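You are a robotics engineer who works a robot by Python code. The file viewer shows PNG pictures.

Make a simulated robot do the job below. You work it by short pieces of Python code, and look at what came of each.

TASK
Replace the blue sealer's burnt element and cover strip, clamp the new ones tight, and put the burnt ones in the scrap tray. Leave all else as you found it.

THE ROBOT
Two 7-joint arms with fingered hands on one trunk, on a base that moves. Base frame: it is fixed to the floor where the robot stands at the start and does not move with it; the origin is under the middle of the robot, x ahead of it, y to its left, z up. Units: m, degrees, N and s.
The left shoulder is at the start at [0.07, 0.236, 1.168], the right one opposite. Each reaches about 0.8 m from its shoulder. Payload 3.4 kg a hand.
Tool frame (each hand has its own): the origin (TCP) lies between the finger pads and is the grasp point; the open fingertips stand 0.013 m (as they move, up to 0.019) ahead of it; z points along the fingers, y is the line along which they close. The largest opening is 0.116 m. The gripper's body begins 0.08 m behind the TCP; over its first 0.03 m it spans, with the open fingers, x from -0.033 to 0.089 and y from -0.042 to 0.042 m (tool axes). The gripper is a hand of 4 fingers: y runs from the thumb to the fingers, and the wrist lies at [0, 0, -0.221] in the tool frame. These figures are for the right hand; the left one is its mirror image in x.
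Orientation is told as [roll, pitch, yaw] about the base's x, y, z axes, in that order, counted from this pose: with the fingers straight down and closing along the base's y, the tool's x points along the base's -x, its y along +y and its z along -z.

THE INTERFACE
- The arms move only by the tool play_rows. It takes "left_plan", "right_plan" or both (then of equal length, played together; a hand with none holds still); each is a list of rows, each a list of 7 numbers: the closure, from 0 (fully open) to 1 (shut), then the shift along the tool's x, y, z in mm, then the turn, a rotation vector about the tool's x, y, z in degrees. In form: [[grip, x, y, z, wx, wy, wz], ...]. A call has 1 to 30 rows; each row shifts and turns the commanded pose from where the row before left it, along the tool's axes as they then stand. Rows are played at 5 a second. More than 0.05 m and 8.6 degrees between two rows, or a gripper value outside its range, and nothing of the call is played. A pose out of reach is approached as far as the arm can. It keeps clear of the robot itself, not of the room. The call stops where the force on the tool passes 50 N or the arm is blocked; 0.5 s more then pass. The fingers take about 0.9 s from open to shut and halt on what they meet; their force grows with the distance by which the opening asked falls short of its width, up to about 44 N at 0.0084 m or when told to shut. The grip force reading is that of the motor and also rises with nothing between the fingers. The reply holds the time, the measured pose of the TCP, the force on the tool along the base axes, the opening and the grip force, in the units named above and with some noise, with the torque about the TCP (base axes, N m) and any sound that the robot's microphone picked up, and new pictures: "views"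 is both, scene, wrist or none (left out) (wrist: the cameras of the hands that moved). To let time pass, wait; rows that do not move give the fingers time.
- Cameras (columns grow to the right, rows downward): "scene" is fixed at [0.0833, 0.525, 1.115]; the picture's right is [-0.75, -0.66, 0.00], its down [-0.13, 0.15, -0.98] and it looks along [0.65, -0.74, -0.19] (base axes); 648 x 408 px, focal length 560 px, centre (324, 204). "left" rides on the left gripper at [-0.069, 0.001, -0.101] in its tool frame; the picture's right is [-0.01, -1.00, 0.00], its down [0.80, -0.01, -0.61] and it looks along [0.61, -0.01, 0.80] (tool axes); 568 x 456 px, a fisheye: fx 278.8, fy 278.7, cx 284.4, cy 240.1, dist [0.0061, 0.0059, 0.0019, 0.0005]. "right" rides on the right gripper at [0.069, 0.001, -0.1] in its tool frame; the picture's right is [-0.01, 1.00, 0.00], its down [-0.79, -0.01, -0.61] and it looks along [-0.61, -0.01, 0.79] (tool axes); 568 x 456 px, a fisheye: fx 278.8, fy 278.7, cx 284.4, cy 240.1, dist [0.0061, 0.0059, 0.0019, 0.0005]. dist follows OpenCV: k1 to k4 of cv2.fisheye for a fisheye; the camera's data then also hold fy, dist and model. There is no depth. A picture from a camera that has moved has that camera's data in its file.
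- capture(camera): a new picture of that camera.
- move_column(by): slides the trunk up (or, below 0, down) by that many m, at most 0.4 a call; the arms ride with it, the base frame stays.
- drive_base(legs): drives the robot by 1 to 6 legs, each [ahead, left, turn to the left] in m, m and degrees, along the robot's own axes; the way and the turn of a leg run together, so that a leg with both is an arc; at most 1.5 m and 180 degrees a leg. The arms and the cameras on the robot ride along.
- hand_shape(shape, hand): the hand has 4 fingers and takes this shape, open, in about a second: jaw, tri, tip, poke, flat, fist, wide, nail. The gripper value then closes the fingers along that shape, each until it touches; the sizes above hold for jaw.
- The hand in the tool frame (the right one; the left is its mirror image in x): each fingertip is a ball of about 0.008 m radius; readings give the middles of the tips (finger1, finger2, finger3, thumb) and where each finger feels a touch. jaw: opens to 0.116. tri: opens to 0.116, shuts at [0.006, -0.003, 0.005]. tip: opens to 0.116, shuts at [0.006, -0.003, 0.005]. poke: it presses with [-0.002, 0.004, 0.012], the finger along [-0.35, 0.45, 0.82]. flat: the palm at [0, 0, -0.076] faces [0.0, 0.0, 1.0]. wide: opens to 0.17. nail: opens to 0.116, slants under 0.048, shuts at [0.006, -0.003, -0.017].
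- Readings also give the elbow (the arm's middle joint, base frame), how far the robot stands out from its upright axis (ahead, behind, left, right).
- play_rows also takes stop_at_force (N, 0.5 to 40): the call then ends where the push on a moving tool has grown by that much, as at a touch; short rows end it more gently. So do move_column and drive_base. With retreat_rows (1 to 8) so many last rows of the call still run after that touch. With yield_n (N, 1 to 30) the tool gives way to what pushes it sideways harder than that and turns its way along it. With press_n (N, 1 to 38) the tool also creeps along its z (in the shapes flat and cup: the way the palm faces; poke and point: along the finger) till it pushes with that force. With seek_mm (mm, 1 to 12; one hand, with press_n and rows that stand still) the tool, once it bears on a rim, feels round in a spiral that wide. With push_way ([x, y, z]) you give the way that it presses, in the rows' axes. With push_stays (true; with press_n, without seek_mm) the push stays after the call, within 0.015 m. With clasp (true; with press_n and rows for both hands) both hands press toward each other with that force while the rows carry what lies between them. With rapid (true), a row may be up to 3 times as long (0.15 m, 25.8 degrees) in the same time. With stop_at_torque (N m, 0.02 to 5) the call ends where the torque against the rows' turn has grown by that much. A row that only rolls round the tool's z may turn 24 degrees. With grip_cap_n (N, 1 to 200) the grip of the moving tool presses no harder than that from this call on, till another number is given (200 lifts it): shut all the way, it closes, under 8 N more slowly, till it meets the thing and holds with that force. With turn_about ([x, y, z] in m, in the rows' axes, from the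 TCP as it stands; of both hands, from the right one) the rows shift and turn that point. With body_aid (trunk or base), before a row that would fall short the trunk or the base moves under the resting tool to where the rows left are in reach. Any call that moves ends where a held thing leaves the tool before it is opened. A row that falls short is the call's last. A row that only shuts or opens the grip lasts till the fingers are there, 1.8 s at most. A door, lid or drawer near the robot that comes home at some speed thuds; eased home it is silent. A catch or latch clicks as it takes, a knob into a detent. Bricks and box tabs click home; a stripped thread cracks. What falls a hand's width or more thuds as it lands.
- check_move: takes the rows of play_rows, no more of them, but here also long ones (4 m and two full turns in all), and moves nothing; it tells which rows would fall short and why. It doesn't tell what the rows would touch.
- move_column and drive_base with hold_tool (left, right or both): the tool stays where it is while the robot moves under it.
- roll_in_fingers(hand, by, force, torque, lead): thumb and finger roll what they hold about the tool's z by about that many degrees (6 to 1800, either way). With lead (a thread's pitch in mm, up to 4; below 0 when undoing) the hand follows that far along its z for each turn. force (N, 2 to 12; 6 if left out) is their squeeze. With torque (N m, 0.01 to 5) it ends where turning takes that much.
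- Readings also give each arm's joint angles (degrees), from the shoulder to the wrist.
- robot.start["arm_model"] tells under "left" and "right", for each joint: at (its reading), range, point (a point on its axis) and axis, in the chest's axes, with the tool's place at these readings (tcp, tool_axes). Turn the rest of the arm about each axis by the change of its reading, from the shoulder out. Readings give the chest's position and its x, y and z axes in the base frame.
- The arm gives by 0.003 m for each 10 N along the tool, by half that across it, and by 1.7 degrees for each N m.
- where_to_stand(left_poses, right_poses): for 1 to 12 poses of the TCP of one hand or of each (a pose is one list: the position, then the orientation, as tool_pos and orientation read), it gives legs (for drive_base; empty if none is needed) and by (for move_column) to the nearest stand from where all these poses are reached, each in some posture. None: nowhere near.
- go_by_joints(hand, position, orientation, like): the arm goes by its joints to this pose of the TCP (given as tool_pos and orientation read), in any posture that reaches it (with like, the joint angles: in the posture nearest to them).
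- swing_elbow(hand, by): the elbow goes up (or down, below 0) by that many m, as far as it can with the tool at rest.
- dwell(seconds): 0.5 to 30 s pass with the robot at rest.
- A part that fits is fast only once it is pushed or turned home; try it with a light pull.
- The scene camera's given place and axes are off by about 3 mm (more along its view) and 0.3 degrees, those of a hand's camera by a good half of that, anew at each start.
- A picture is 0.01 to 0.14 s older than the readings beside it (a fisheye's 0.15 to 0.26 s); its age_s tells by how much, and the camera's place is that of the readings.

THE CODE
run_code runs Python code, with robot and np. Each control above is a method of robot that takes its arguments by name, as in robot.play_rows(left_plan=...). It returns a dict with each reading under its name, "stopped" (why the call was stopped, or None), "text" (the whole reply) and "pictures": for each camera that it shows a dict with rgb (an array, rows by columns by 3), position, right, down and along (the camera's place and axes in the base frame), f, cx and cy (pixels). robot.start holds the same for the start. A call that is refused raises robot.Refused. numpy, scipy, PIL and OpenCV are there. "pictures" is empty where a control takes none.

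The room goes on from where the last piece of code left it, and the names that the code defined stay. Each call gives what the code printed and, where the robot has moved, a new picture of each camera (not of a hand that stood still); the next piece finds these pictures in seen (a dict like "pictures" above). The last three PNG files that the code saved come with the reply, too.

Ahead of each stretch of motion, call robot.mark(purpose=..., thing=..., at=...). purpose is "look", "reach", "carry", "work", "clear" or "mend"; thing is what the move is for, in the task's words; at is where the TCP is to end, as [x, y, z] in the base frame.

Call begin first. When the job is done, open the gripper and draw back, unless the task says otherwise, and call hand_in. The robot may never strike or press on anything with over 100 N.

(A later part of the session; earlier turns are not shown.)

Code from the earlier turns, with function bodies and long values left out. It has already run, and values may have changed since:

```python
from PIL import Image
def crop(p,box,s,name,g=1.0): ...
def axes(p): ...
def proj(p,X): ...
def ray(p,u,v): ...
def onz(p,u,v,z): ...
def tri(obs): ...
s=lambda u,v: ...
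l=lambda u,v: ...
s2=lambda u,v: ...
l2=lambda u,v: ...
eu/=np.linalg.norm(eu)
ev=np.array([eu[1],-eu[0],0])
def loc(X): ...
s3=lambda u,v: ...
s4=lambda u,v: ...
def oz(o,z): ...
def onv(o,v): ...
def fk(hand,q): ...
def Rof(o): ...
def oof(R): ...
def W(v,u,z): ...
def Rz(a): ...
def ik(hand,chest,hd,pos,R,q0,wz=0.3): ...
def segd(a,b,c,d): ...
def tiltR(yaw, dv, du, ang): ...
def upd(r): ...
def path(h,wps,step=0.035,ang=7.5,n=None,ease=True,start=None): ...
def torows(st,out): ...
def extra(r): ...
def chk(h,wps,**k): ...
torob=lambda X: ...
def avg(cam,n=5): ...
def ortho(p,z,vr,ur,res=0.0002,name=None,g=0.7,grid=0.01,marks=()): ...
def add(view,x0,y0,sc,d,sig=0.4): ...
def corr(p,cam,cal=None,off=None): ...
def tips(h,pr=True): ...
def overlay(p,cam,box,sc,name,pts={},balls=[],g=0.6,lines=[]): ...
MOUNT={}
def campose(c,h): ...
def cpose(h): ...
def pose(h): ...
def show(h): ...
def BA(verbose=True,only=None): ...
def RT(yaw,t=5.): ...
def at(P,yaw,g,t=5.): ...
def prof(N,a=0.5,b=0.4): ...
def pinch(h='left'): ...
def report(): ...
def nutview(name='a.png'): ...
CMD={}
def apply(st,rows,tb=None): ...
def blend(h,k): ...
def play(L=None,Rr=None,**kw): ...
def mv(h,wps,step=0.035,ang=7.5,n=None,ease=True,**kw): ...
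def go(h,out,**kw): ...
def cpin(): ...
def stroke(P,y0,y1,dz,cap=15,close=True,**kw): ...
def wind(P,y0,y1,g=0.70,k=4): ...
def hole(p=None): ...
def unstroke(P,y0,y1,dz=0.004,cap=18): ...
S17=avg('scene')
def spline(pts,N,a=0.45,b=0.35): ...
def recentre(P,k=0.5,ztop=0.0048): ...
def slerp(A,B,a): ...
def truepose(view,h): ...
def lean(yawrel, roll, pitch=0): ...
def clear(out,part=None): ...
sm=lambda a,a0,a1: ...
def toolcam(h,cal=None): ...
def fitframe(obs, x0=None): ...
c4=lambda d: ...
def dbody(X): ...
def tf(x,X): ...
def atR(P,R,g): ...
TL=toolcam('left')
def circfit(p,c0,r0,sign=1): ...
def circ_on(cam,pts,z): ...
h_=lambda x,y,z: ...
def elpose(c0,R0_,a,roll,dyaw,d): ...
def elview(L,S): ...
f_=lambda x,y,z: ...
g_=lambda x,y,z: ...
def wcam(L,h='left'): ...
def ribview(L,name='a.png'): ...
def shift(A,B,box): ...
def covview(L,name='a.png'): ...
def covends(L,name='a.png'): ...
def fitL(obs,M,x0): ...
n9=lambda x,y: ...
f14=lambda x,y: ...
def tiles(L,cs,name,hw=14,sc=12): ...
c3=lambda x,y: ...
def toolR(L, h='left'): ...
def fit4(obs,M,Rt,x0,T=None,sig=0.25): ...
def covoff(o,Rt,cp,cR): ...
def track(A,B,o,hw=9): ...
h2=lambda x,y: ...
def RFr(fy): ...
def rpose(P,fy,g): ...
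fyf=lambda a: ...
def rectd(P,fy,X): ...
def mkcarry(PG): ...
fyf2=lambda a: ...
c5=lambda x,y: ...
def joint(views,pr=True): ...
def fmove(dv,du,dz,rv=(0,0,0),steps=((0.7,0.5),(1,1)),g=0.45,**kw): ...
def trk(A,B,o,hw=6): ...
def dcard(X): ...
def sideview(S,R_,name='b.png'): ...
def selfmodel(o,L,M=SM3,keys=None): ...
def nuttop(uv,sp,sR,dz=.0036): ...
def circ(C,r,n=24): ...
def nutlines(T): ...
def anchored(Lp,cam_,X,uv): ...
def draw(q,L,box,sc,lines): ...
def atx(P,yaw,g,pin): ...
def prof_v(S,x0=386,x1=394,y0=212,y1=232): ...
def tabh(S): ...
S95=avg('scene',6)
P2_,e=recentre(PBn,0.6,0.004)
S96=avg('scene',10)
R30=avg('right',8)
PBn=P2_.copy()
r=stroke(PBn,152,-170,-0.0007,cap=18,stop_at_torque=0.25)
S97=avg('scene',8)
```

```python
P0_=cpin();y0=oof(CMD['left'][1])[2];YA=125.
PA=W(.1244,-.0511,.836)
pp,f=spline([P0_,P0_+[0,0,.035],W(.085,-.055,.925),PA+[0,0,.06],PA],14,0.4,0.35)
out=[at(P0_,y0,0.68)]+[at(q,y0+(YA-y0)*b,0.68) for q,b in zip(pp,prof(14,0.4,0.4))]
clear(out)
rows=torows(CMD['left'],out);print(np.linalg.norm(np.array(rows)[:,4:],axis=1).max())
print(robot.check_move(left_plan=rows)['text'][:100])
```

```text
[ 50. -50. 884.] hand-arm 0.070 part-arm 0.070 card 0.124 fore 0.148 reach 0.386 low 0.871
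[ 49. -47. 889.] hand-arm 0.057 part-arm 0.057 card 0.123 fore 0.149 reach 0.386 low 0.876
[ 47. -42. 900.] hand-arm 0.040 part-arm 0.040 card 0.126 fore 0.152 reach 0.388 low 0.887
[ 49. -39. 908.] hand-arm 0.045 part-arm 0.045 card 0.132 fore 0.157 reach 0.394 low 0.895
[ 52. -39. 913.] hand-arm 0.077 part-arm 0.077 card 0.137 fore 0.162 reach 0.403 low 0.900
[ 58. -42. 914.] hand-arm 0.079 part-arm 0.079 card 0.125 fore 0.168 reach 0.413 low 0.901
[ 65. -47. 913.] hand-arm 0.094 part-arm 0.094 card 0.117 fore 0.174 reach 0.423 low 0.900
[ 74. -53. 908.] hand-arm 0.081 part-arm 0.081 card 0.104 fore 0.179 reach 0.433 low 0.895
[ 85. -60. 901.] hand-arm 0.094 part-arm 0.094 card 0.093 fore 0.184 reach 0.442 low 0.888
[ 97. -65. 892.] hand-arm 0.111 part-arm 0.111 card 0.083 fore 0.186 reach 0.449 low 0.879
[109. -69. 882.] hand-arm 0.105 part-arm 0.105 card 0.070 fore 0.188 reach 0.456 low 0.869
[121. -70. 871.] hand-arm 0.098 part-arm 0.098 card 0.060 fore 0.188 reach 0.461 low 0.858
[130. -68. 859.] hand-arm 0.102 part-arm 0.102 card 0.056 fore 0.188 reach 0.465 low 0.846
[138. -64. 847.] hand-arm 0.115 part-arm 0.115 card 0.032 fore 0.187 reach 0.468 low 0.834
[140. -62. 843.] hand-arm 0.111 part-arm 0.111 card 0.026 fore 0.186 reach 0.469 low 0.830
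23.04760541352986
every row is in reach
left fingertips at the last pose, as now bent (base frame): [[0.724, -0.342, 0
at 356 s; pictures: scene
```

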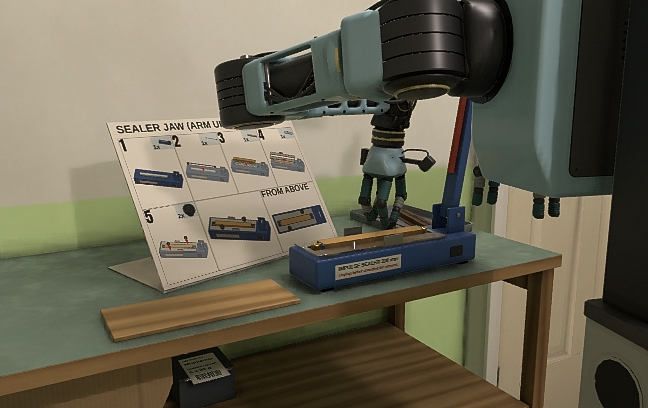

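```python
robot.mark(purpose="reach",thing="thumb nut",at=[float(x) for x in at(W(.1244,-.0511,.8165),YA,0)[0]])
r=go('left',out,rapid=True);report()
L98=avg('left',5);S98=avg('scene',10);print(prof_v(S98));print(prof_v(S17),tabh(S98))
t,w=tips('left',False)
overlay(L98,'left',(215,110,355,240),7,'a.png',{'pin':pinch(),'below':np.r_[pinch()[:2],.8208]},w,g=0.5)
```

```text
left loc [139.7 -62.4 844.3] rd [138.9 -65.4 843.9] ori [  0.22   5.2  124.95] F [0.5, 0.8, 0.7] T [0.02, -0.02, -0.01] gap 0.0384 gf 0.1 elb [-0.05  0.2   1.06] q [63.4, 32.9, -69.1, 84.5, -114.9, 88.4, 116.6]
   meas-cmd [ 0.2 -0.7  1.7]
  > left joints allow a turn about the tool's z of: [290.0, -60.0]
pinch [124.6 -51.8 837.6] F(v,u,z) [0.2 0.9 0.7] Tz about pinch 0.006 clock 360.7
[ 65.  65.  64.  55.  79.  94. 108.  67.  47.  60.  25.  13.  17.  18.  19.  14.  11.  66. 139. 125.]
[ 87.  89.  91.  92.  94.  97. 105.  83.  48.  64.  47.  12.  17.  19.  17.  25.  11.  42.  75.  38.] ((array([0.17, 0.  ]), 0.97), (array([10., 10.]), 0.51))
at 361 s; pictures: scene, left, a.png
```

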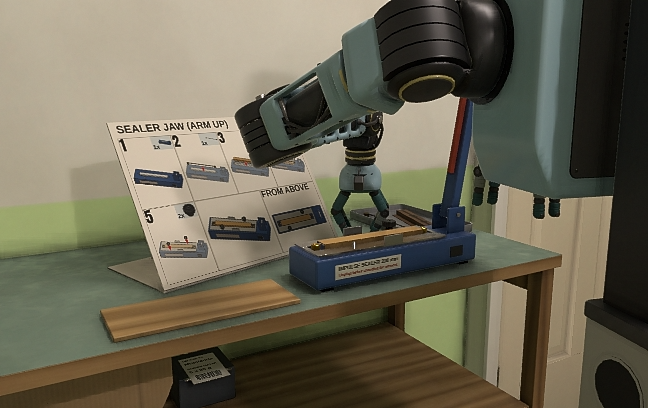

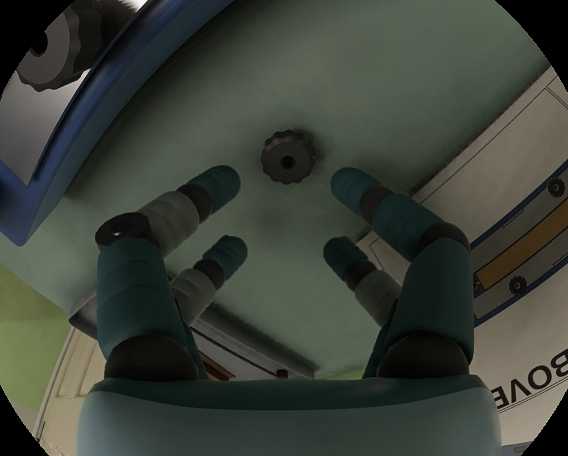

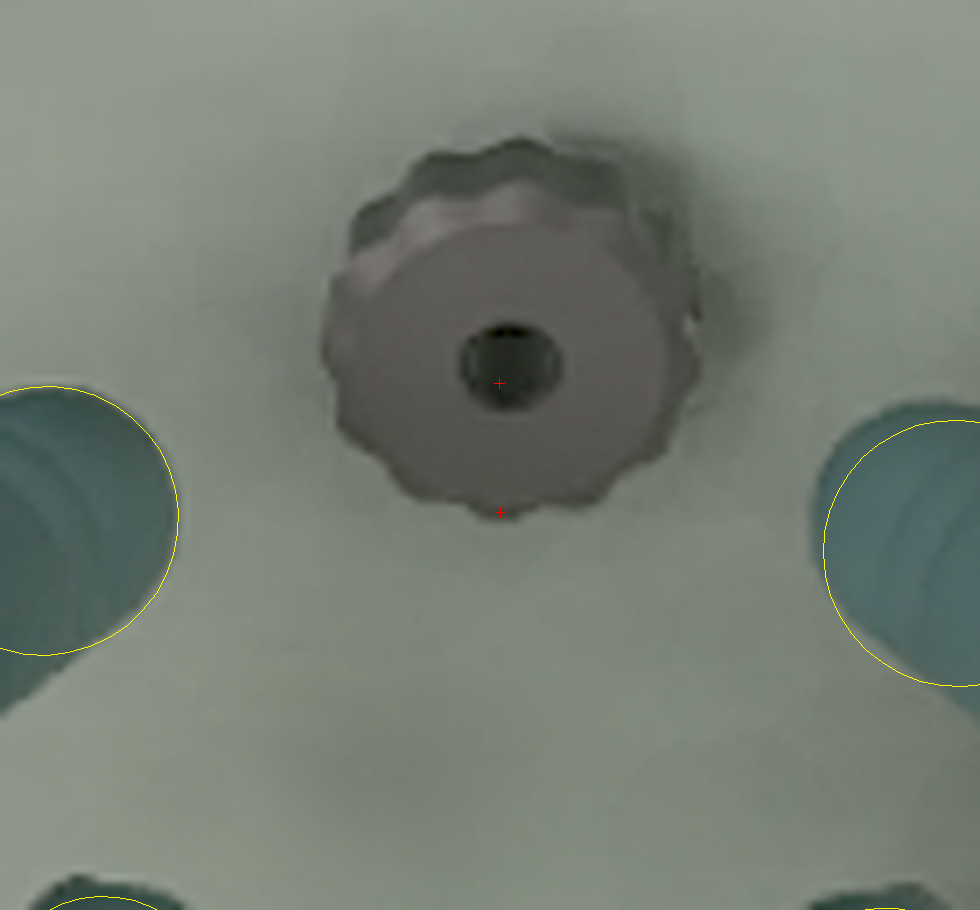

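```python
cam=wcam(L98);N_=onz(cam,287.9,162.3,.8208);print((1000*loc(N_)).round(1))
P0_=cpin();err=P0_-pinch();y0=oof(CMD['left'][1])[2];YA2=137.
xdir=RT(YA2,0)[:,0]
PN=N_+0.0006*xdir;PN[2]=.8162;PN=PN+err
out=[at(P0_+(PN-P0_)*np.array([min(1,2*a)]*2+[a]),y0+(YA2-y0)*a,0.68+0.02*a) for a in prof(4,0.7,0.5)]
clear(out[-1:])
r=go('left',out);report()
L99=nutview('a.png');print(hole(L99))
```

```text
[123.9 -50.4 820.8]
[141. -57. 822.] hand-arm 0.108 part-arm 0.108 card 0.012 fore 0.184 reach 0.474 low 0.809
left loc [141.5 -57.2 822.2] rd [142.1 -58.1 821.9] ori [  0.07   4.68 136.77] F [0.3, 0.0, -0.4] T [0.03, -0.02, -0.01] gap 0.0343 gf 0.1 elb [-0.05  0.2   1.05] q [61.2, 32.2, -69.2, 82.5, -117.4, 87.3, 127.2]
   meas-cmd [0.1 0.3 0.6]
  > left joints allow a turn about the tool's z of: [300.0, -70.0]
pinch [124.5 -49.8 815.7] F(v,u,z) [ 0.3  0.1 -0.4] Tz about pinch -0.006 clock 361.9
(np.float64(282.9223602484472), np.float64(186.555900621118))
at 362 s; pictures: scene, left, a.png
```

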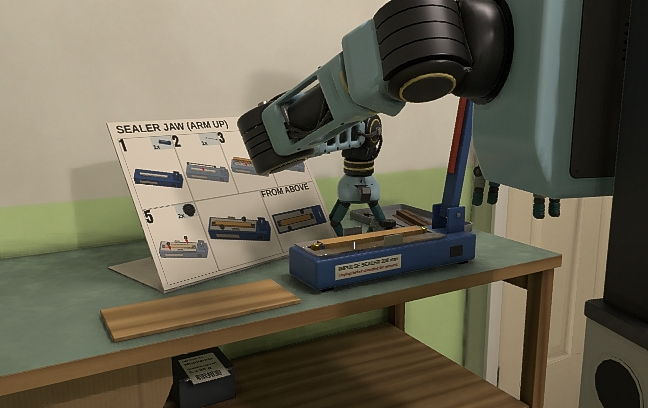

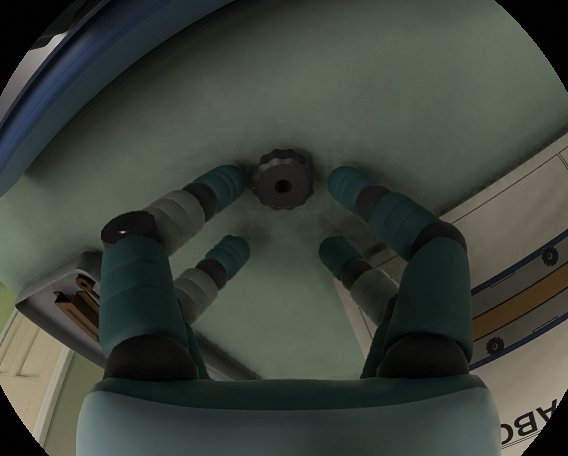

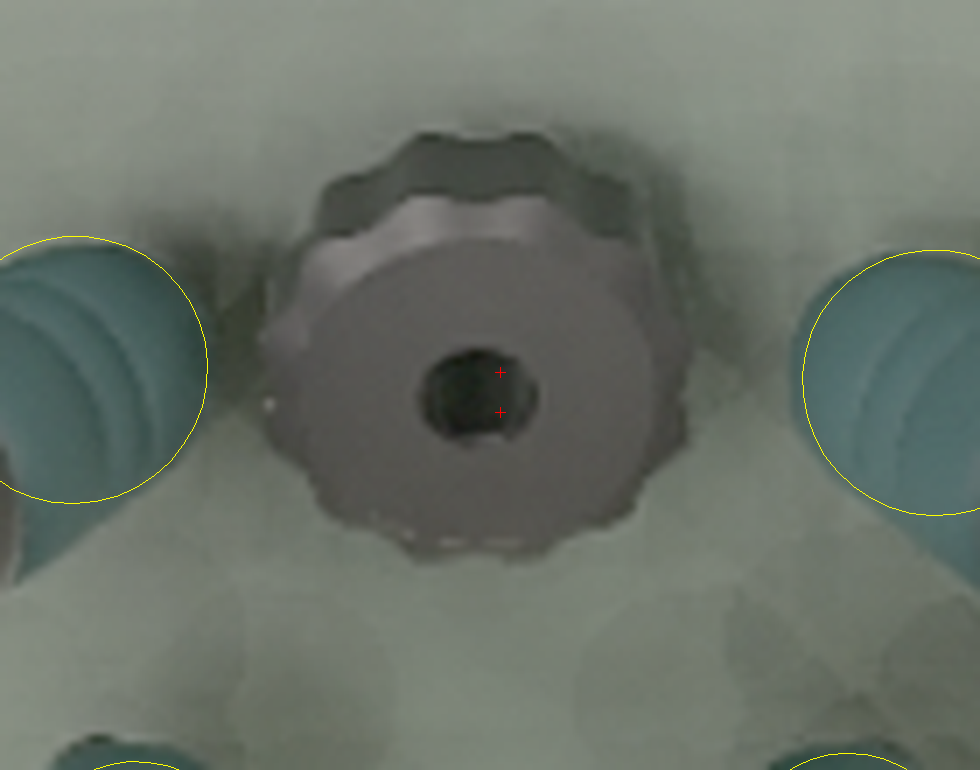

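```python
P0_=cpin();R0_=CMD['left'][1];y0=oof(R0_)[2]
Pq=P0_+RT(y0,0)@np.array([-0.0007,0.0012,0])
r=go('left',[at(Pq,y0,0.72)]+[at(Pq,y0,1.0)]*3,grip_cap_n=18);report();print(r.get('left_touch'))
t_=r.get('left_touch');assert t_ and t_[0] is not None and t_[3] is not None
L100=nutview('b.png');print(hole(L100))
P0_=cpin()
PS=W(-.0333,.0603,.903)
pp,f=spline([P0_,P0_+[0,0,.105],W(.06,-.0,.925),W(-.02,.05,.918),PS],11,0.35,0.3)
out=[at(q,y0+(152-y0)*sm(a,0.1,1),1.0) for q,a in zip(pp,f)]
for q in pp: print((1000*loc(q)).round(0),end=' ')
print(robot.check_move(left_plan=torows(CMD['left'],out))['text'][:60])
```

```text
left loc [141.8 -58.4 822. ] rd [139.7 -59.9 822.8] ori [ -0.06   4.74 136.67] F [-0.1, 0.2, -1.0] T [0.0, -0.01, 0.02] gap 0.0141 gf 5.8 elb [-0.05  0.2   1.05] q [61.2, 32.1, -69.2, 82.7, -117.5, 87.3, 127.4]
   meas-cmd [ 1.6 -0.2  0.2]
  > left_touch: [[-0.018, 0.0134, 0.0042], -, -, [-0.0183, -0.013, 0.0048]]
  > left joints allow a turn about the tool's z of: [300.0, -70.0]
pinch [124.9 -51.  815.4] F(v,u,z) [-0.2  0.2 -1. ] Tz about pinch 0.021 clock 363.6
[[-0.018, 0.0134, 0.0042], None, None, [-0.0183, -0.013, 0.0048]]
(np.float64(284.62987012987014), np.float64(188.2987012987013))
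[123. -51. 824.] [120. -48. 850.] [112. -42. 874.] [ 97. -31. 894.] [ 79. -17. 906.] [ 58.  -3. 913.] [ 37.  12. 916.] [ 15.  27. 916.] [ -7.  42. 913.] [-28.  56. 907.] [-33.  60. 903.] every row is in reach
left fingertips at the last pose, as n
at 364 s; pictures: scene, left, b.png
```

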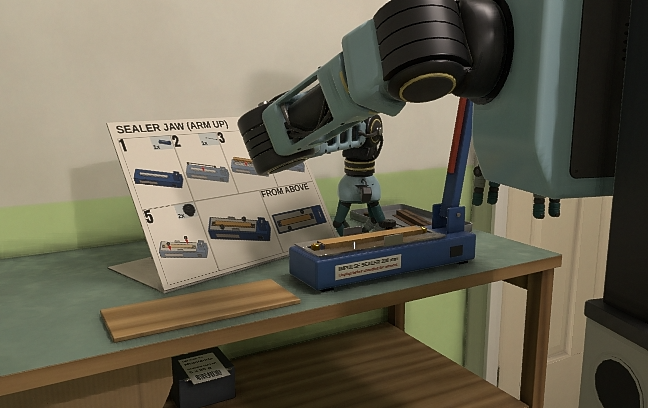

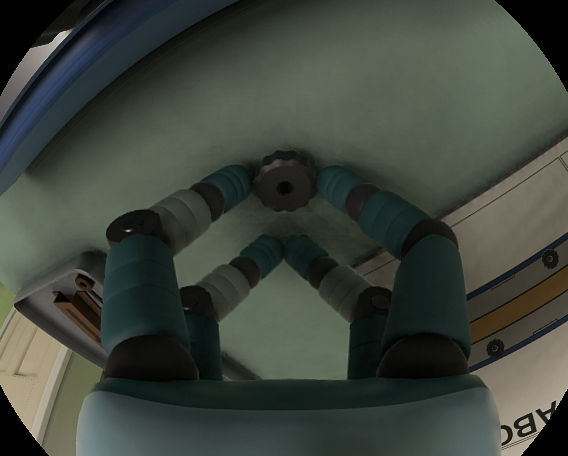

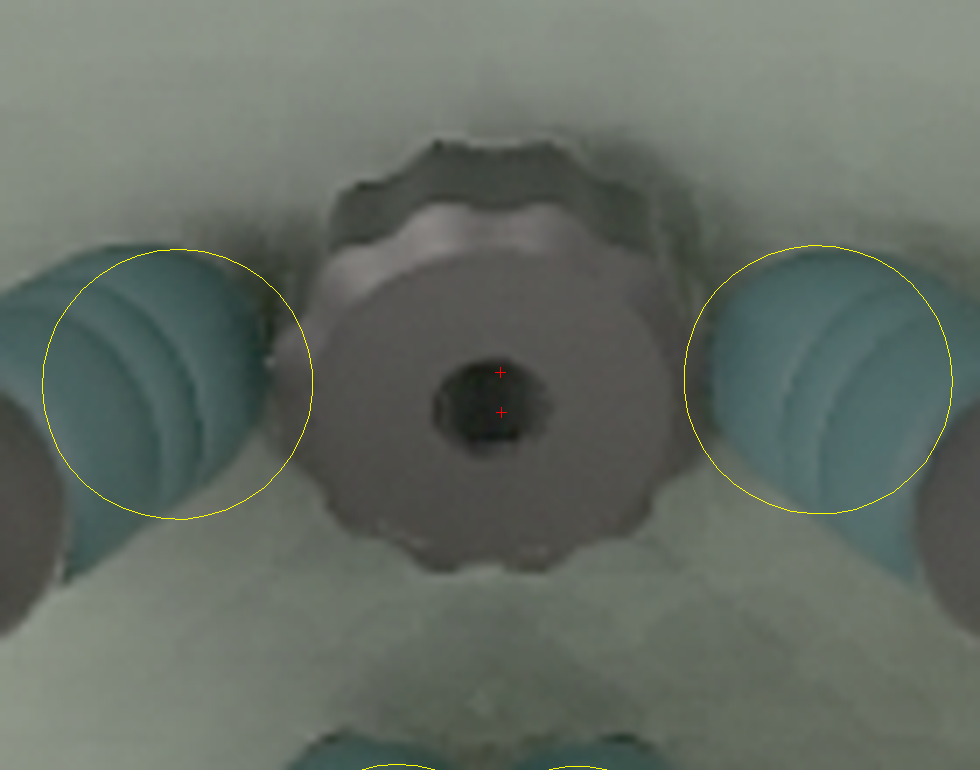

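```python
robot.mark(purpose="carry",thing="thumb nut",at=[float(x) for x in at(W(-.0333,.0603,.882),152,0)[0]])
r=go('left',out);report();print(r.get('left_touch'))
L101=avg('left',6);S101=avg('scene',6)
t,w=tips('left',False)
overlay(L101,'left',(215,100,355,240),7,'a.png',{'top':np.r_[pinch()[:2],.873],'base':np.r_[pinch()[:2],.860]},w,g=0.5)
crop(S101,(332,212,380,256),16,'b.png',0.6)
```

```text
left loc [-13.7  58.5 909.7] rd [-14.7  55.5 911.3] ori [ -0.11   5.25 152.05] F [0.0, -0.2, -0.1] T [0.02, -0.01, -0.01] gap 0.0121 gf 8.4 elb [-0.13  0.35  1.1 ] q [51.5, 68.3, -57.6, 135.8, -107.2, 95.0, 159.2]
   meas-cmd [1.3 0.8 0.1]
  > left_touch: [[-0.0167, 0.0138, 0.0047], -, -, [-0.0155, -0.0136, 0.0047]]
  > left joints allow a turn about the tool's z of: [330.0, -10.0]
pinch [-32.   61.1 903. ] F(v,u,z) [ 0.1 -0.2 -0.1] Tz about pinch -0.013 clock 366.5
[[-0.0167, 0.0138, 0.0047], None, None, [-0.0155, -0.0136, 0.0047]]
at 366 s; pictures: scene, left, a.png, b.png
```

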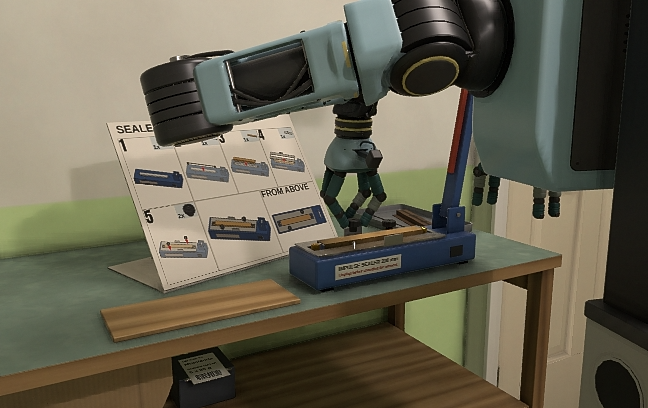

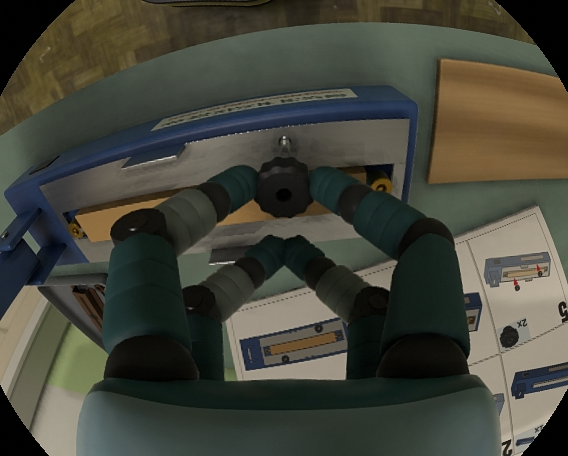

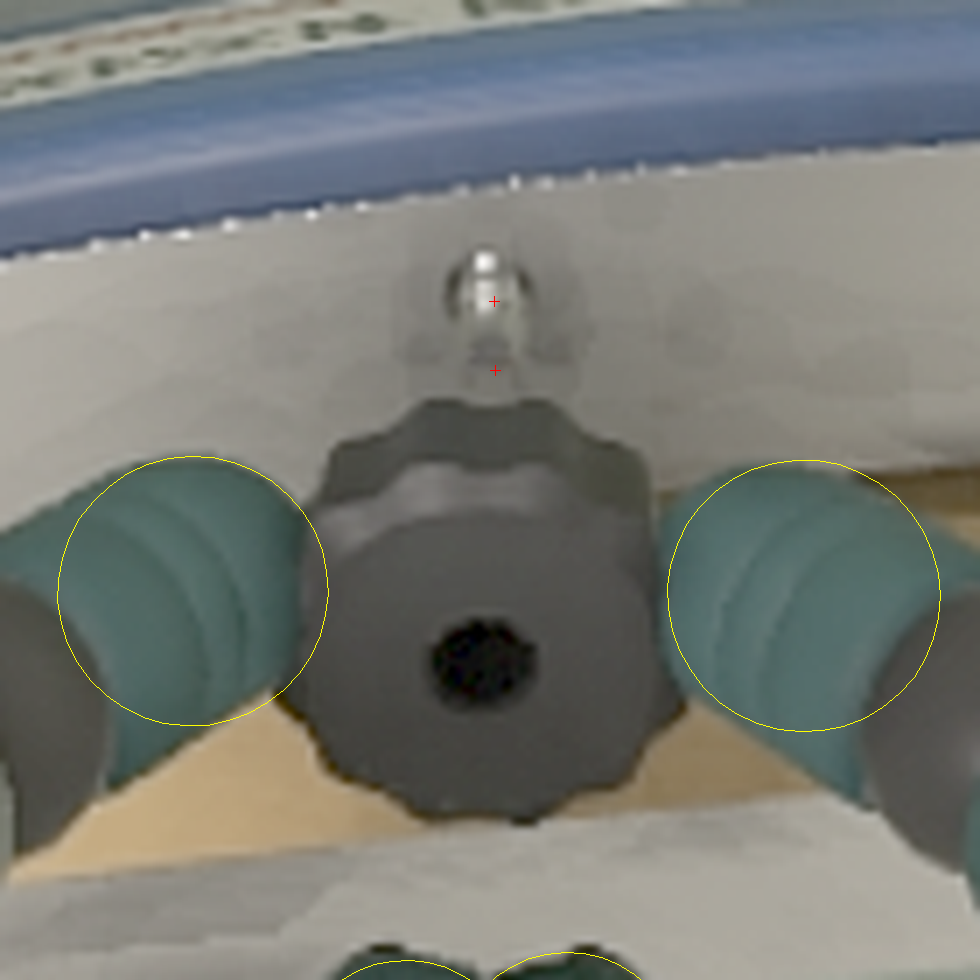

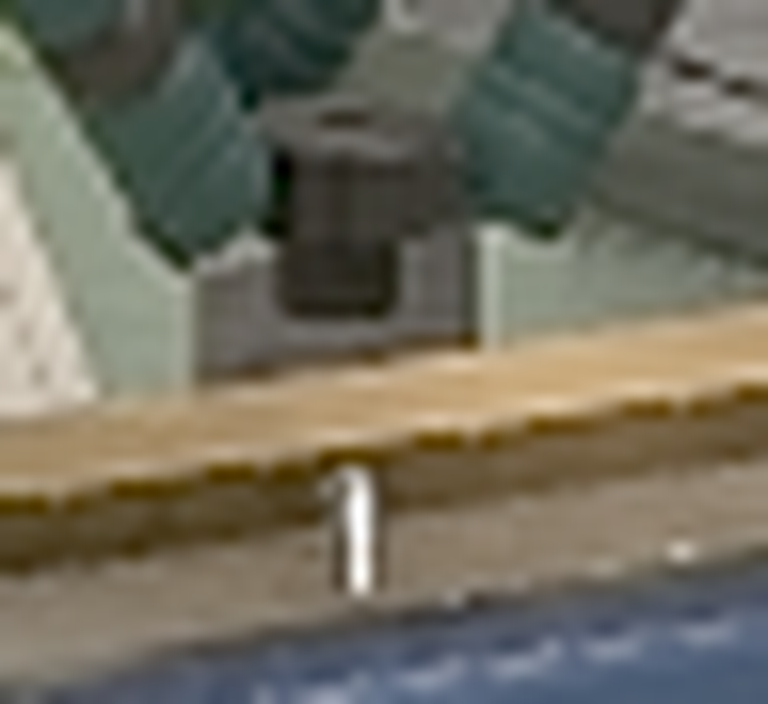

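```python
L102=avg('left',12)
cam=wcam(L102);pz=pinch()[2]
for dz in (.004,.005,.006): print('nut',dz,(1000*loc(onz(cam,284.0,194.7,pz+dz))).round(2))
for z_ in (.872,.873,.874): print('stud',z_,(1000*loc(onz(cam,285,151,z_))).round(2),(1000*loc(onz(cam,284.7,141.8,z_-.013))).round(2))
im=crop(L102,(265,128,305,165),18,'a.png',0.8)
a=np.asarray(im).astype(float);a=np.clip((a-a[400:600].mean())*2.5+128,0,255);Image.fromarray(a.astype('uint8')).save('a.png')
o102={'P1':(381.5,187),'P2':(74.5,231),'A':(285,151)}
tiles(L102,list(o102.values())+[(73.5,212.5),(366,168)],'b.png')
```

```text
nut 0.004 [-29.1   59.7  906.97]
nut 0.005 [-29.75  59.79 907.97]
nut 0.006 [-30.4   59.87 908.97]
stud 0.872 [-32.66  60.8  872.  ] [-32.4   60.68 859.  ]
stud 0.873 [-33.11  60.85 873.  ] [-32.81  60.73 860.  ]
stud 0.874 [-33.56  60.9  874.  ] [-33.22  60.78 861.  ]
at 366 s; pictures: a.png, b.png
```

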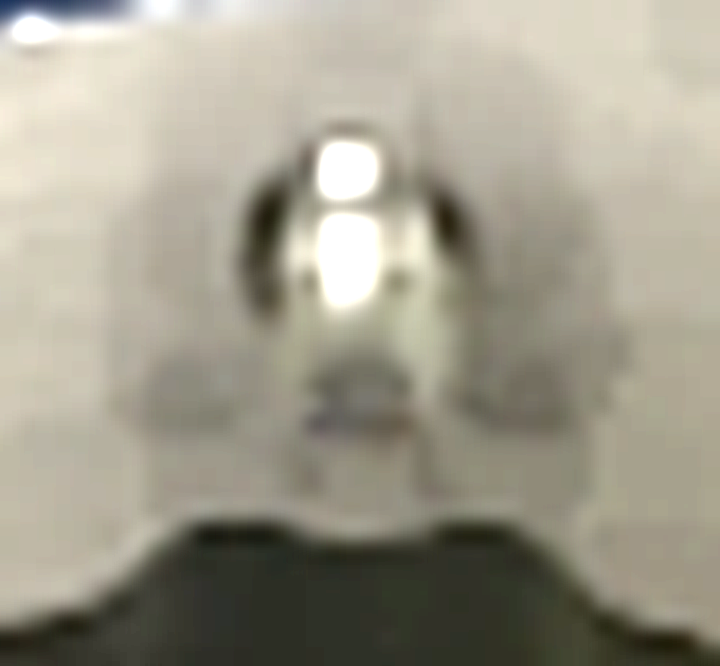

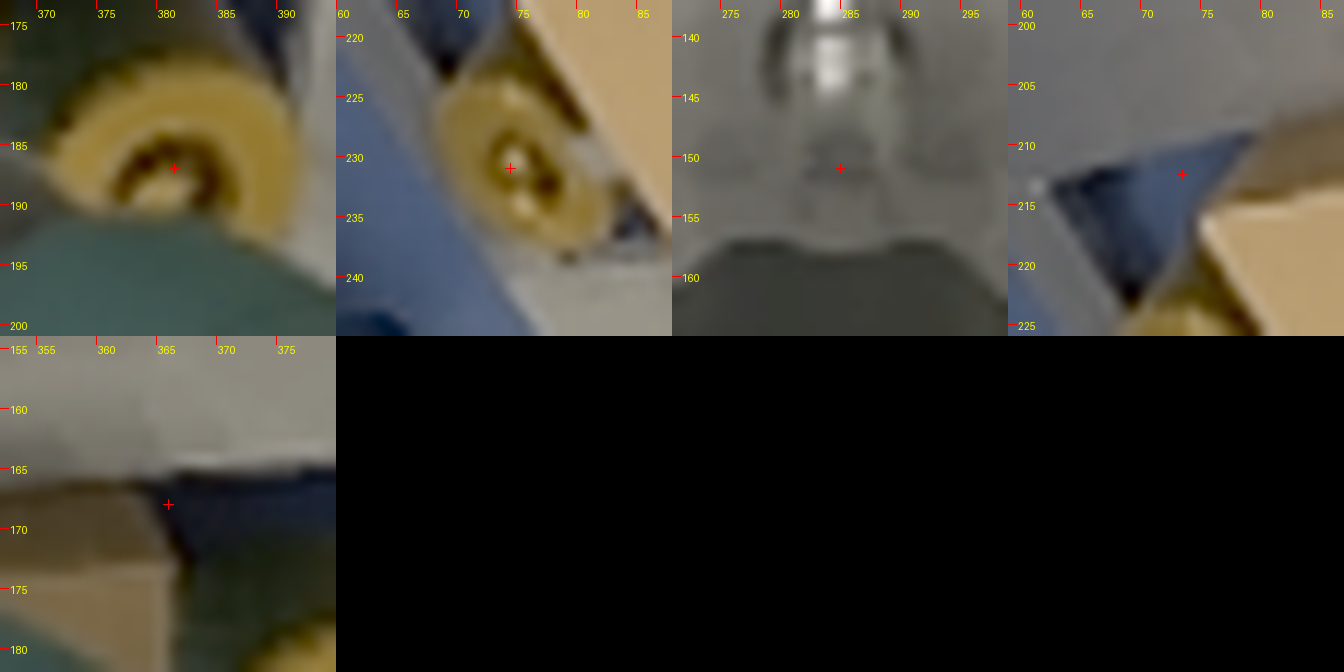

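```python
P0_=cpin();y0=oof(CMD['left'][1])[2]
d=-0.0017*ev+0.0004*eu
out=[at(P0_+d*a+[0,0,-z_],y0,1.0) for a,z_ in [(.6,.005),(1,.0105),(1,.013)]]
r=go('left',out);report();print(r.get('left_touch'))
L103=avg('left',8);S103=avg('scene',8)
crop(S103,(332,212,380,256),16,'b.png',0.6)
Image.fromarray(L103['rgb']).resize((1136,912),Image.BICUBIC).save('a.png')
```

```text
left loc [-16.1  58.1 897.2] rd [-16.6  56.4 896.8] ori [ -0.11   5.11 152.04] F [-0.1, 0.9, -0.2] T [-0.01, 0.01, 0.01] gap 0.0124 gf 8.4 elb [-0.13  0.35  1.1 ] q [49.8, 68.3, -58.9, 135.6, -109.6, 93.4, 159.2]
   meas-cmd [ 0.2 -0.1  0.6]
  > left_touch: [[-0.0161, 0.0126, 0.0045], -, -, [-0.0176, -0.0129, 0.0045]]
  > left joints allow a turn about the tool's z of: [330.0, -10.0]
pinch [-34.4  60.8 890.5] F(v,u,z) [-0.4  0.8 -0.2] Tz about pinch 0.024 clock 367.6
[[-0.0161, 0.0126, 0.0045], None, None, [-0.0176, -0.0129, 0.0045]]
at 368 s; pictures: scene, left, b.png, a.png
```

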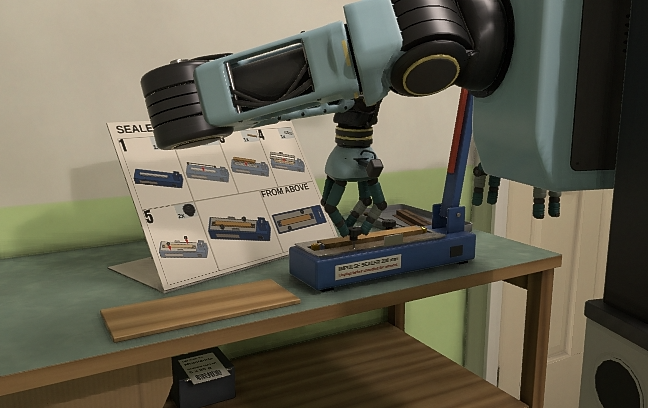

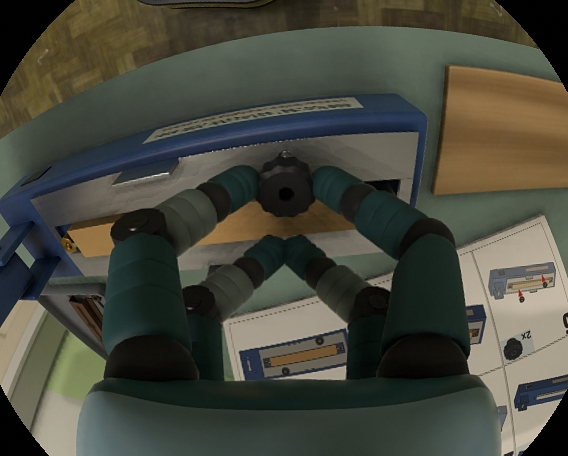

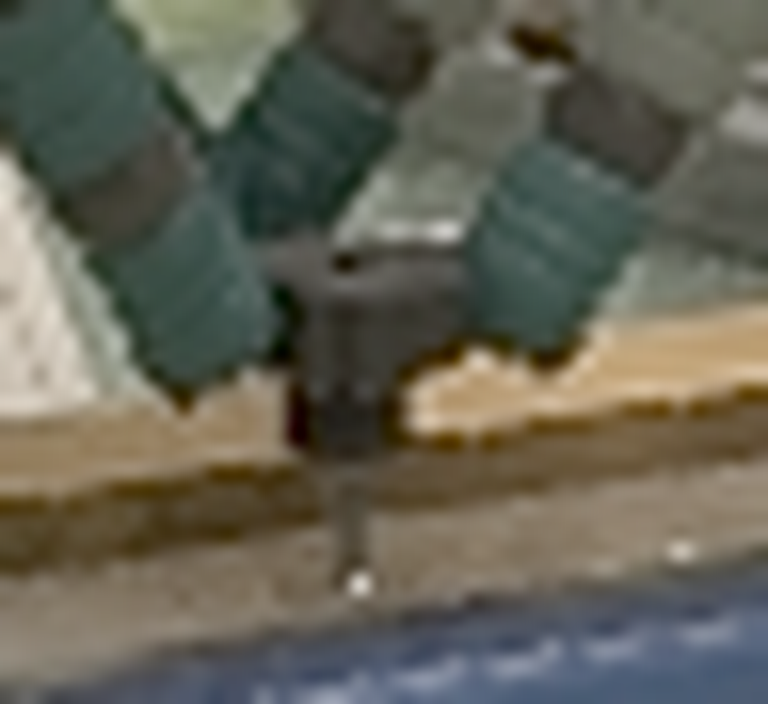

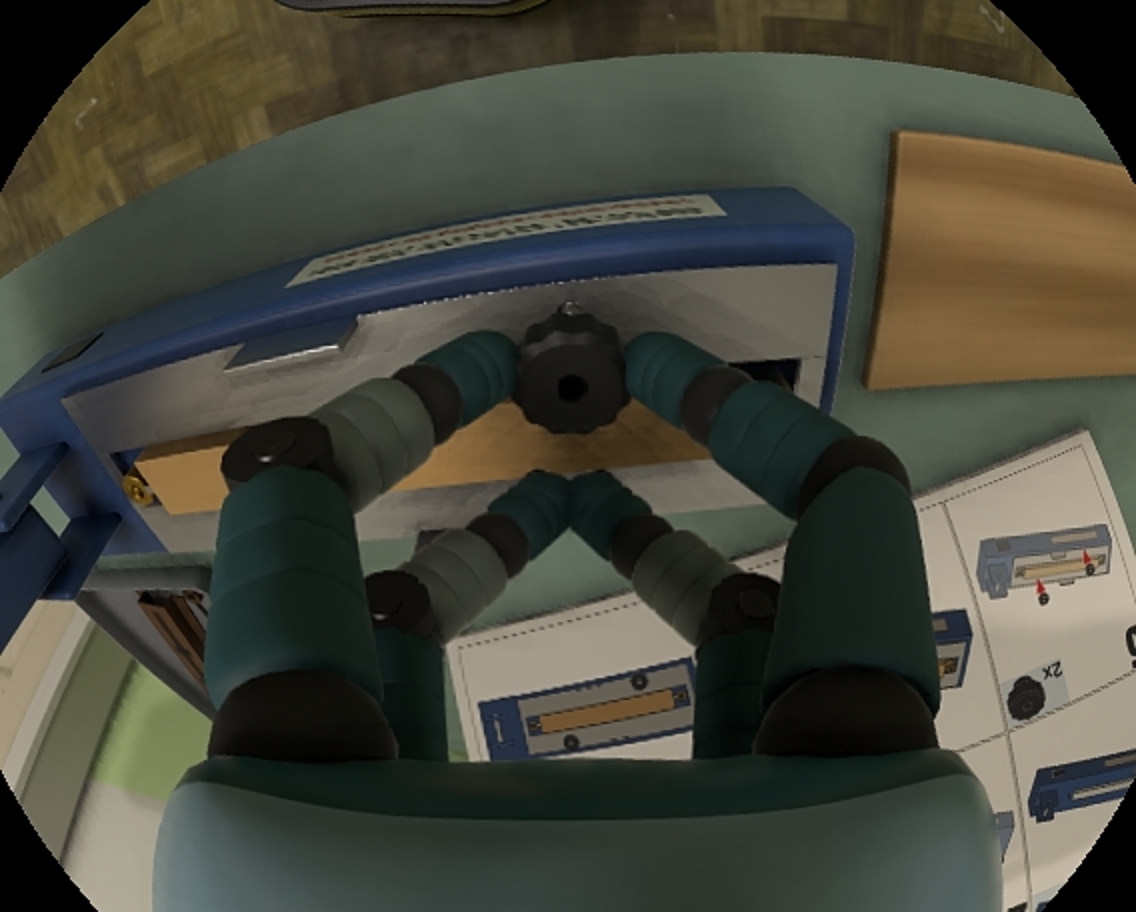

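```python
im=crop(L103,(265,140,305,205),14,'a.png',0.6)
cam=wcam(L103);pz=pinch()[2]
print('nut',(1000*loc(onz(cam,286.0,193.7,pz+.005))).round(2))
cam2=dict(L102);Rt=toolR(L102);pt=L102['position']-Rt@MOUNT['left'][0]
cam2['position']=pt+Rt@TL['position']
for k in ['right','down','along']: cam2[k]=Rt@TL[k]
for a,b in [((406.5,119),(418.3,132.3)),((186,142.5),(179,158.5))]:
    print((1000*loc(onz(cam2,*a,.860))).round(2),(1000*loc(onz(cam,*b,.860))).round(2))
a=crop(L102,(395,108,425,138),12,'b.png',0.6);b=crop(L103,(405,120,435,150),12,'b.png',0.6)
im=Image.new('RGB',(a.width*2,a.height));im.paste(a,(0,0));im.paste(b,(a.width,0));im.save('b.png')
```

```text
nut [-32.57  60.29 895.53]
[-41.12 128.79 860.  ] [-40.55 130.43 860.  ]
[-42.21   6.53 860.  ] [-41.01   4.79 860.  ]
at 368 s; pictures: a.png, b.png
```

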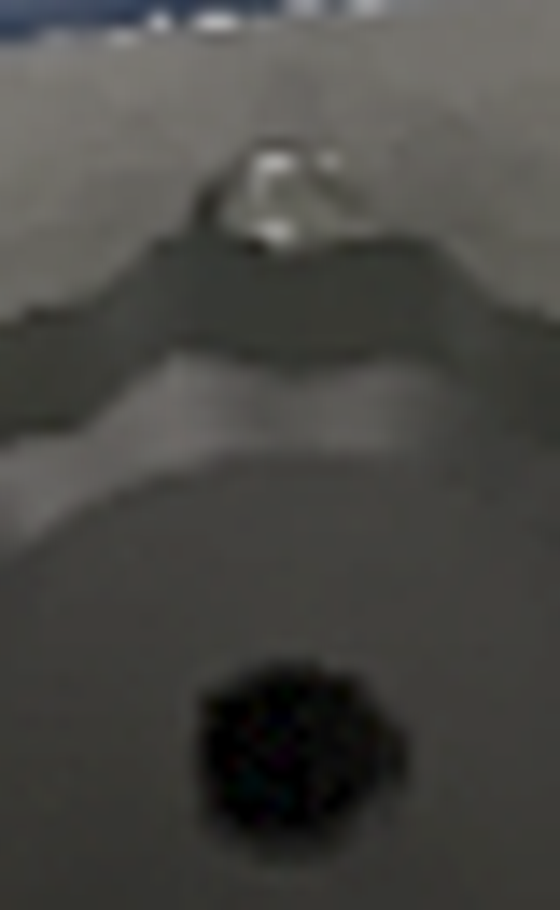

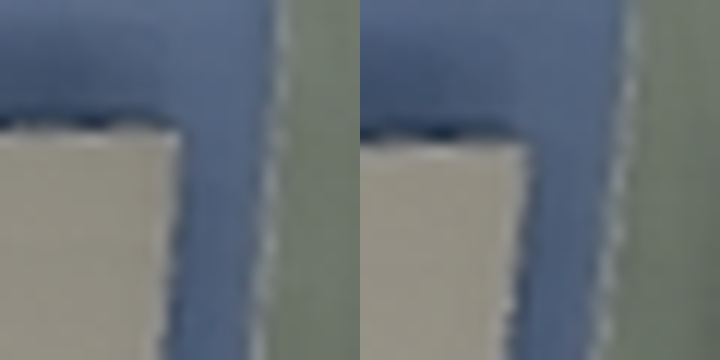

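```python
sf=onz(cam,285.4,157.7,.860);nt=onz(cam,286.2,194,pz+.005)
print('stud',(1000*loc(sf)).round(2),'nut',(1000*loc(nt)).round(2))
print((1000*loc(onz(cam2,395+180/12,108+130/12,.860))).round(2),(1000*loc(onz(cam,405+169/12,120+142/12,.860))).round(2),(1000*loc(onz(cam2,284.9,141.9,.860))).round(2))
```

```text
stud [-31.62  60.18 860.  ] nut [-32.41  60.35 895.53]
[-41.2  130.91 860.  ] [-40.8  130.87 860.  ] [-32.73  60.83 860.  ]
at 368 s; pictures: none, as the robot has not moved
```

```python
P0_=cpin();y0=oof(CMD['left'][1])[2]
d=0.0006*ev
out=[at(P0_+d*a+[0,0,-z_],y0,1.0) for a,z_ in [(1,.0015),(1,.0045),(1,.0075),(1,.0095),(1,.011),(1,.012)]]
r=go('left',out,stop_at_force=2.0);report();print(r.get('left_touch'))
L104=nutview('a.png');S104=avg('scene',8)
crop(S104,(332,212,380,256),16,'b.png',0.6)
```

```text
left loc [-16.5  58.9 894.4] rd [-16.4  56.8 894.6] ori [ -0.07   5.07 152.05] F [-0.6, -0.1, 0.7] T [-0.02, -0.01, -0.01] gap 0.0129 gf 10.4 elb [-0.13  0.35  1.1 ] q [49.5, 68.2, -59.1, 135.4, -110.0, 93.1, 159.1]
   meas-cmd [-0.8  0.7  9.7]
STOPPED stopped in row 4 (left hand): the force on the tool changed by as much as was asked; the commanded pose now lies on the row's line, as far along as the tool got
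  > left_touch: [[-0.0164, 0.0124, 0.0043], -, -, [-0.0172, -0.0128, 0.004]]
  > left joints allow a turn about the tool's z of: [330.0, -10.0]
  > stopped in row 4 (left hand): the force on the tool changed by as much as was asked; the commanded pose now lies on the row's line, as far along as the tool got
pinch [-34.8  61.6 887.8] F(v,u,z) [-0.5 -0.3  0.7] Tz about pinch -0.017 clock 368.8
[[-0.0164, 0.0124, 0.0043], None, None, [-0.0172, -0.0128, 0.004]]
at 369 s; pictures: scene, a.png, b.png
```

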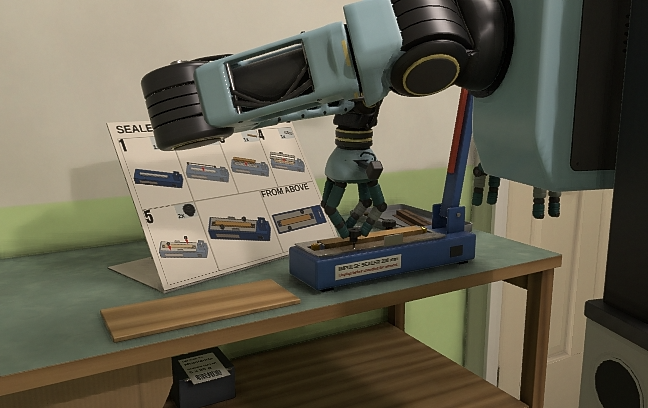

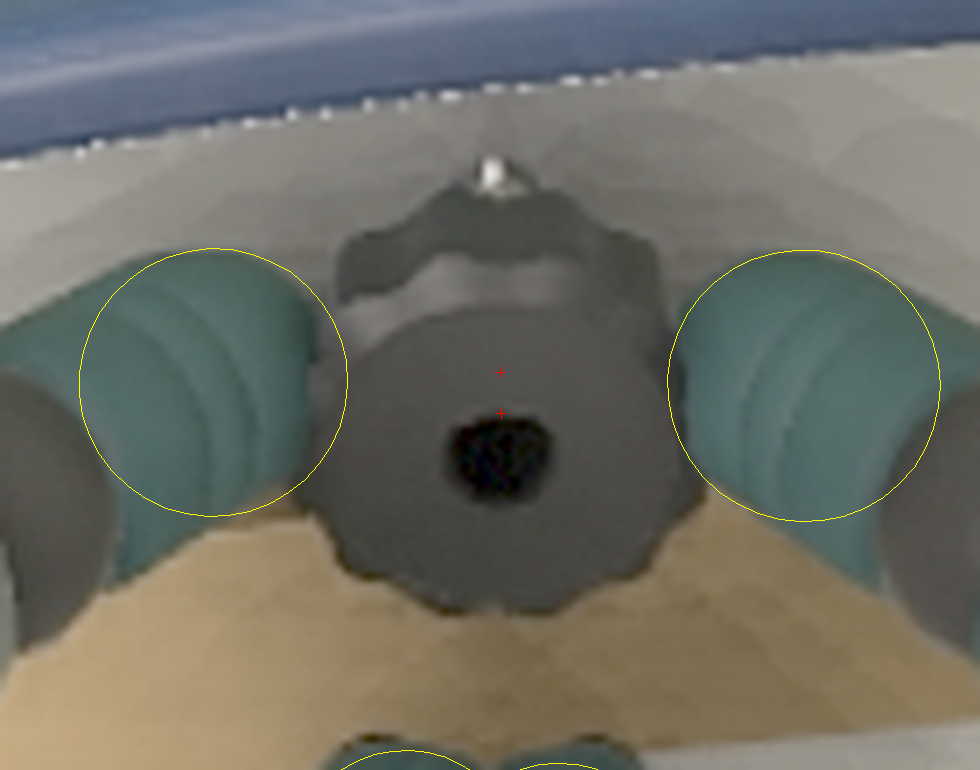

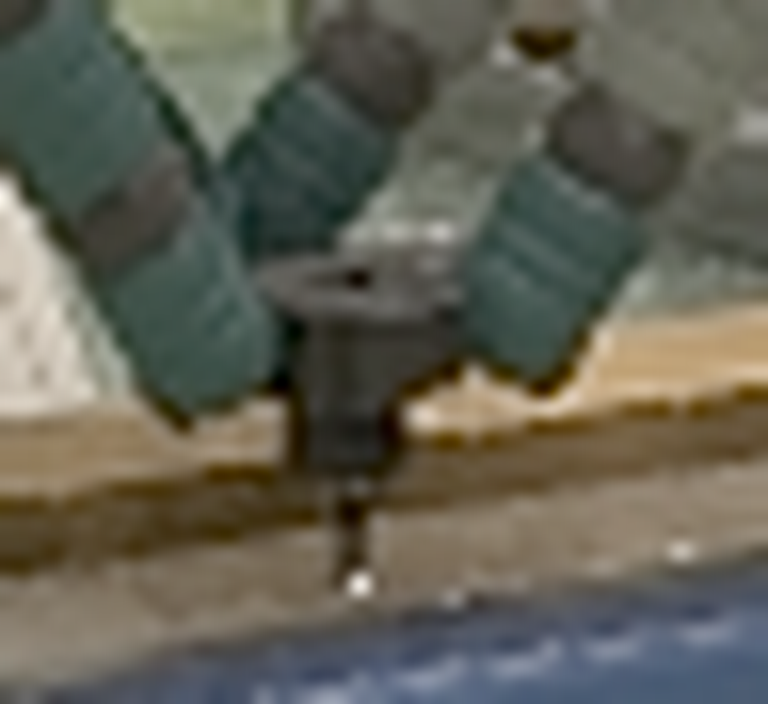

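```python
e_=onz(cam2,284.7,134.8,.860);tp=onz(cam2,285,149.3,.873);dd=tp-e_;dd[2]=0;print('tip - hole edge',1000*dd@ev,1000*dd@eu)
L105=avg('left',10);cam=wcam(L105);pz=pinch()[2]
im=crop(L105,(265,140,305,205),14,'a.png',0.6)
e2=onz(cam,285.9,151.9,.860);nt=onz(cam,286.3,195.5,pz+.005)
print('stud',(1000*loc(e2+dd)).round(2),'nut',(1000*loc(nt)).round(2))
```

```text
tip - hole edge 2.8473302917281935 -0.2992343658446652
stud [-33.61  61.48 860.  ] nut [-32.06  61.1  892.79]
at 369 s; pictures: a.png
```

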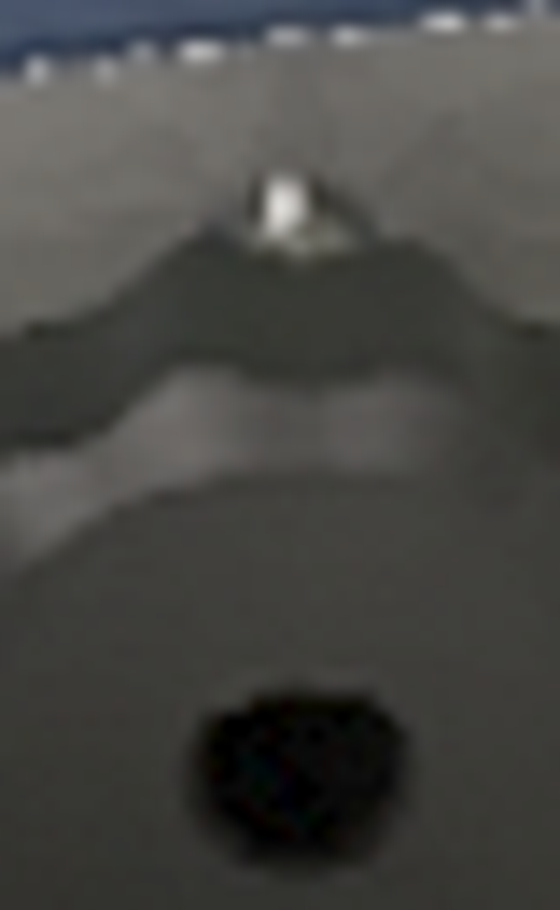

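```python
P0_=cpin();y0=oof(CMD['left'][1])[2]
d=-0.0015*ev+0.0003*eu
out=[at(P0_+d*a+[0,0,-z_],y0,1.0) for a,z_ in [(1,-.0005),(1,.001),(1,.0035),(1,.006),(1,.0078),(1,.009)]]
r=go('left',out,stop_at_force=2.2);report();print(r.get('left_touch'))
L106=nutview('a.png');S106=avg('scene',8)
crop(S106,(332,212,380,256),16,'b.png',0.6)
```

```text
left loc [-17.6  58.7 884.9] rd [-18.2  56.8 886.2] ori [ -0.06   5.23 152.03] F [0.5, 0.0, -0.5] T [0.02, 0.02, 0.02] gap 0.0121 gf 7.6 elb [-0.13  0.35  1.1 ] q [48.3, 68.5, -59.9, 135.6, -111.6, 91.9, 159.2]
   meas-cmd [ 0.4 -0.5 -0.6]
STOPPED stopped in row 6 (left hand): the force on the tool changed by as much as was asked; the commanded pose now lies on the row's line, as far along as the tool got
  > left_touch: [[-0.0157, 0.013, 0.0044], -, -, [-0.0155, -0.0123, 0.005]]
  > left joints allow a turn about the tool's z of: [330.0, -10.0]
  > stopped in row 6 (left hand): the force on the tool changed by as much as was asked; the commanded pose now lies on the row's line, as far along as the tool got
pinch [-35.9  61.3 878.2] F(v,u,z) [ 0.5  0.2 -0.5] Tz about pinch 0.024 clock 370.9
[[-0.0157, 0.013, 0.0044], None, None, [-0.0155, -0.0123, 0.005]]
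at 371 s; pictures: scene, left, a.png, b.png
```

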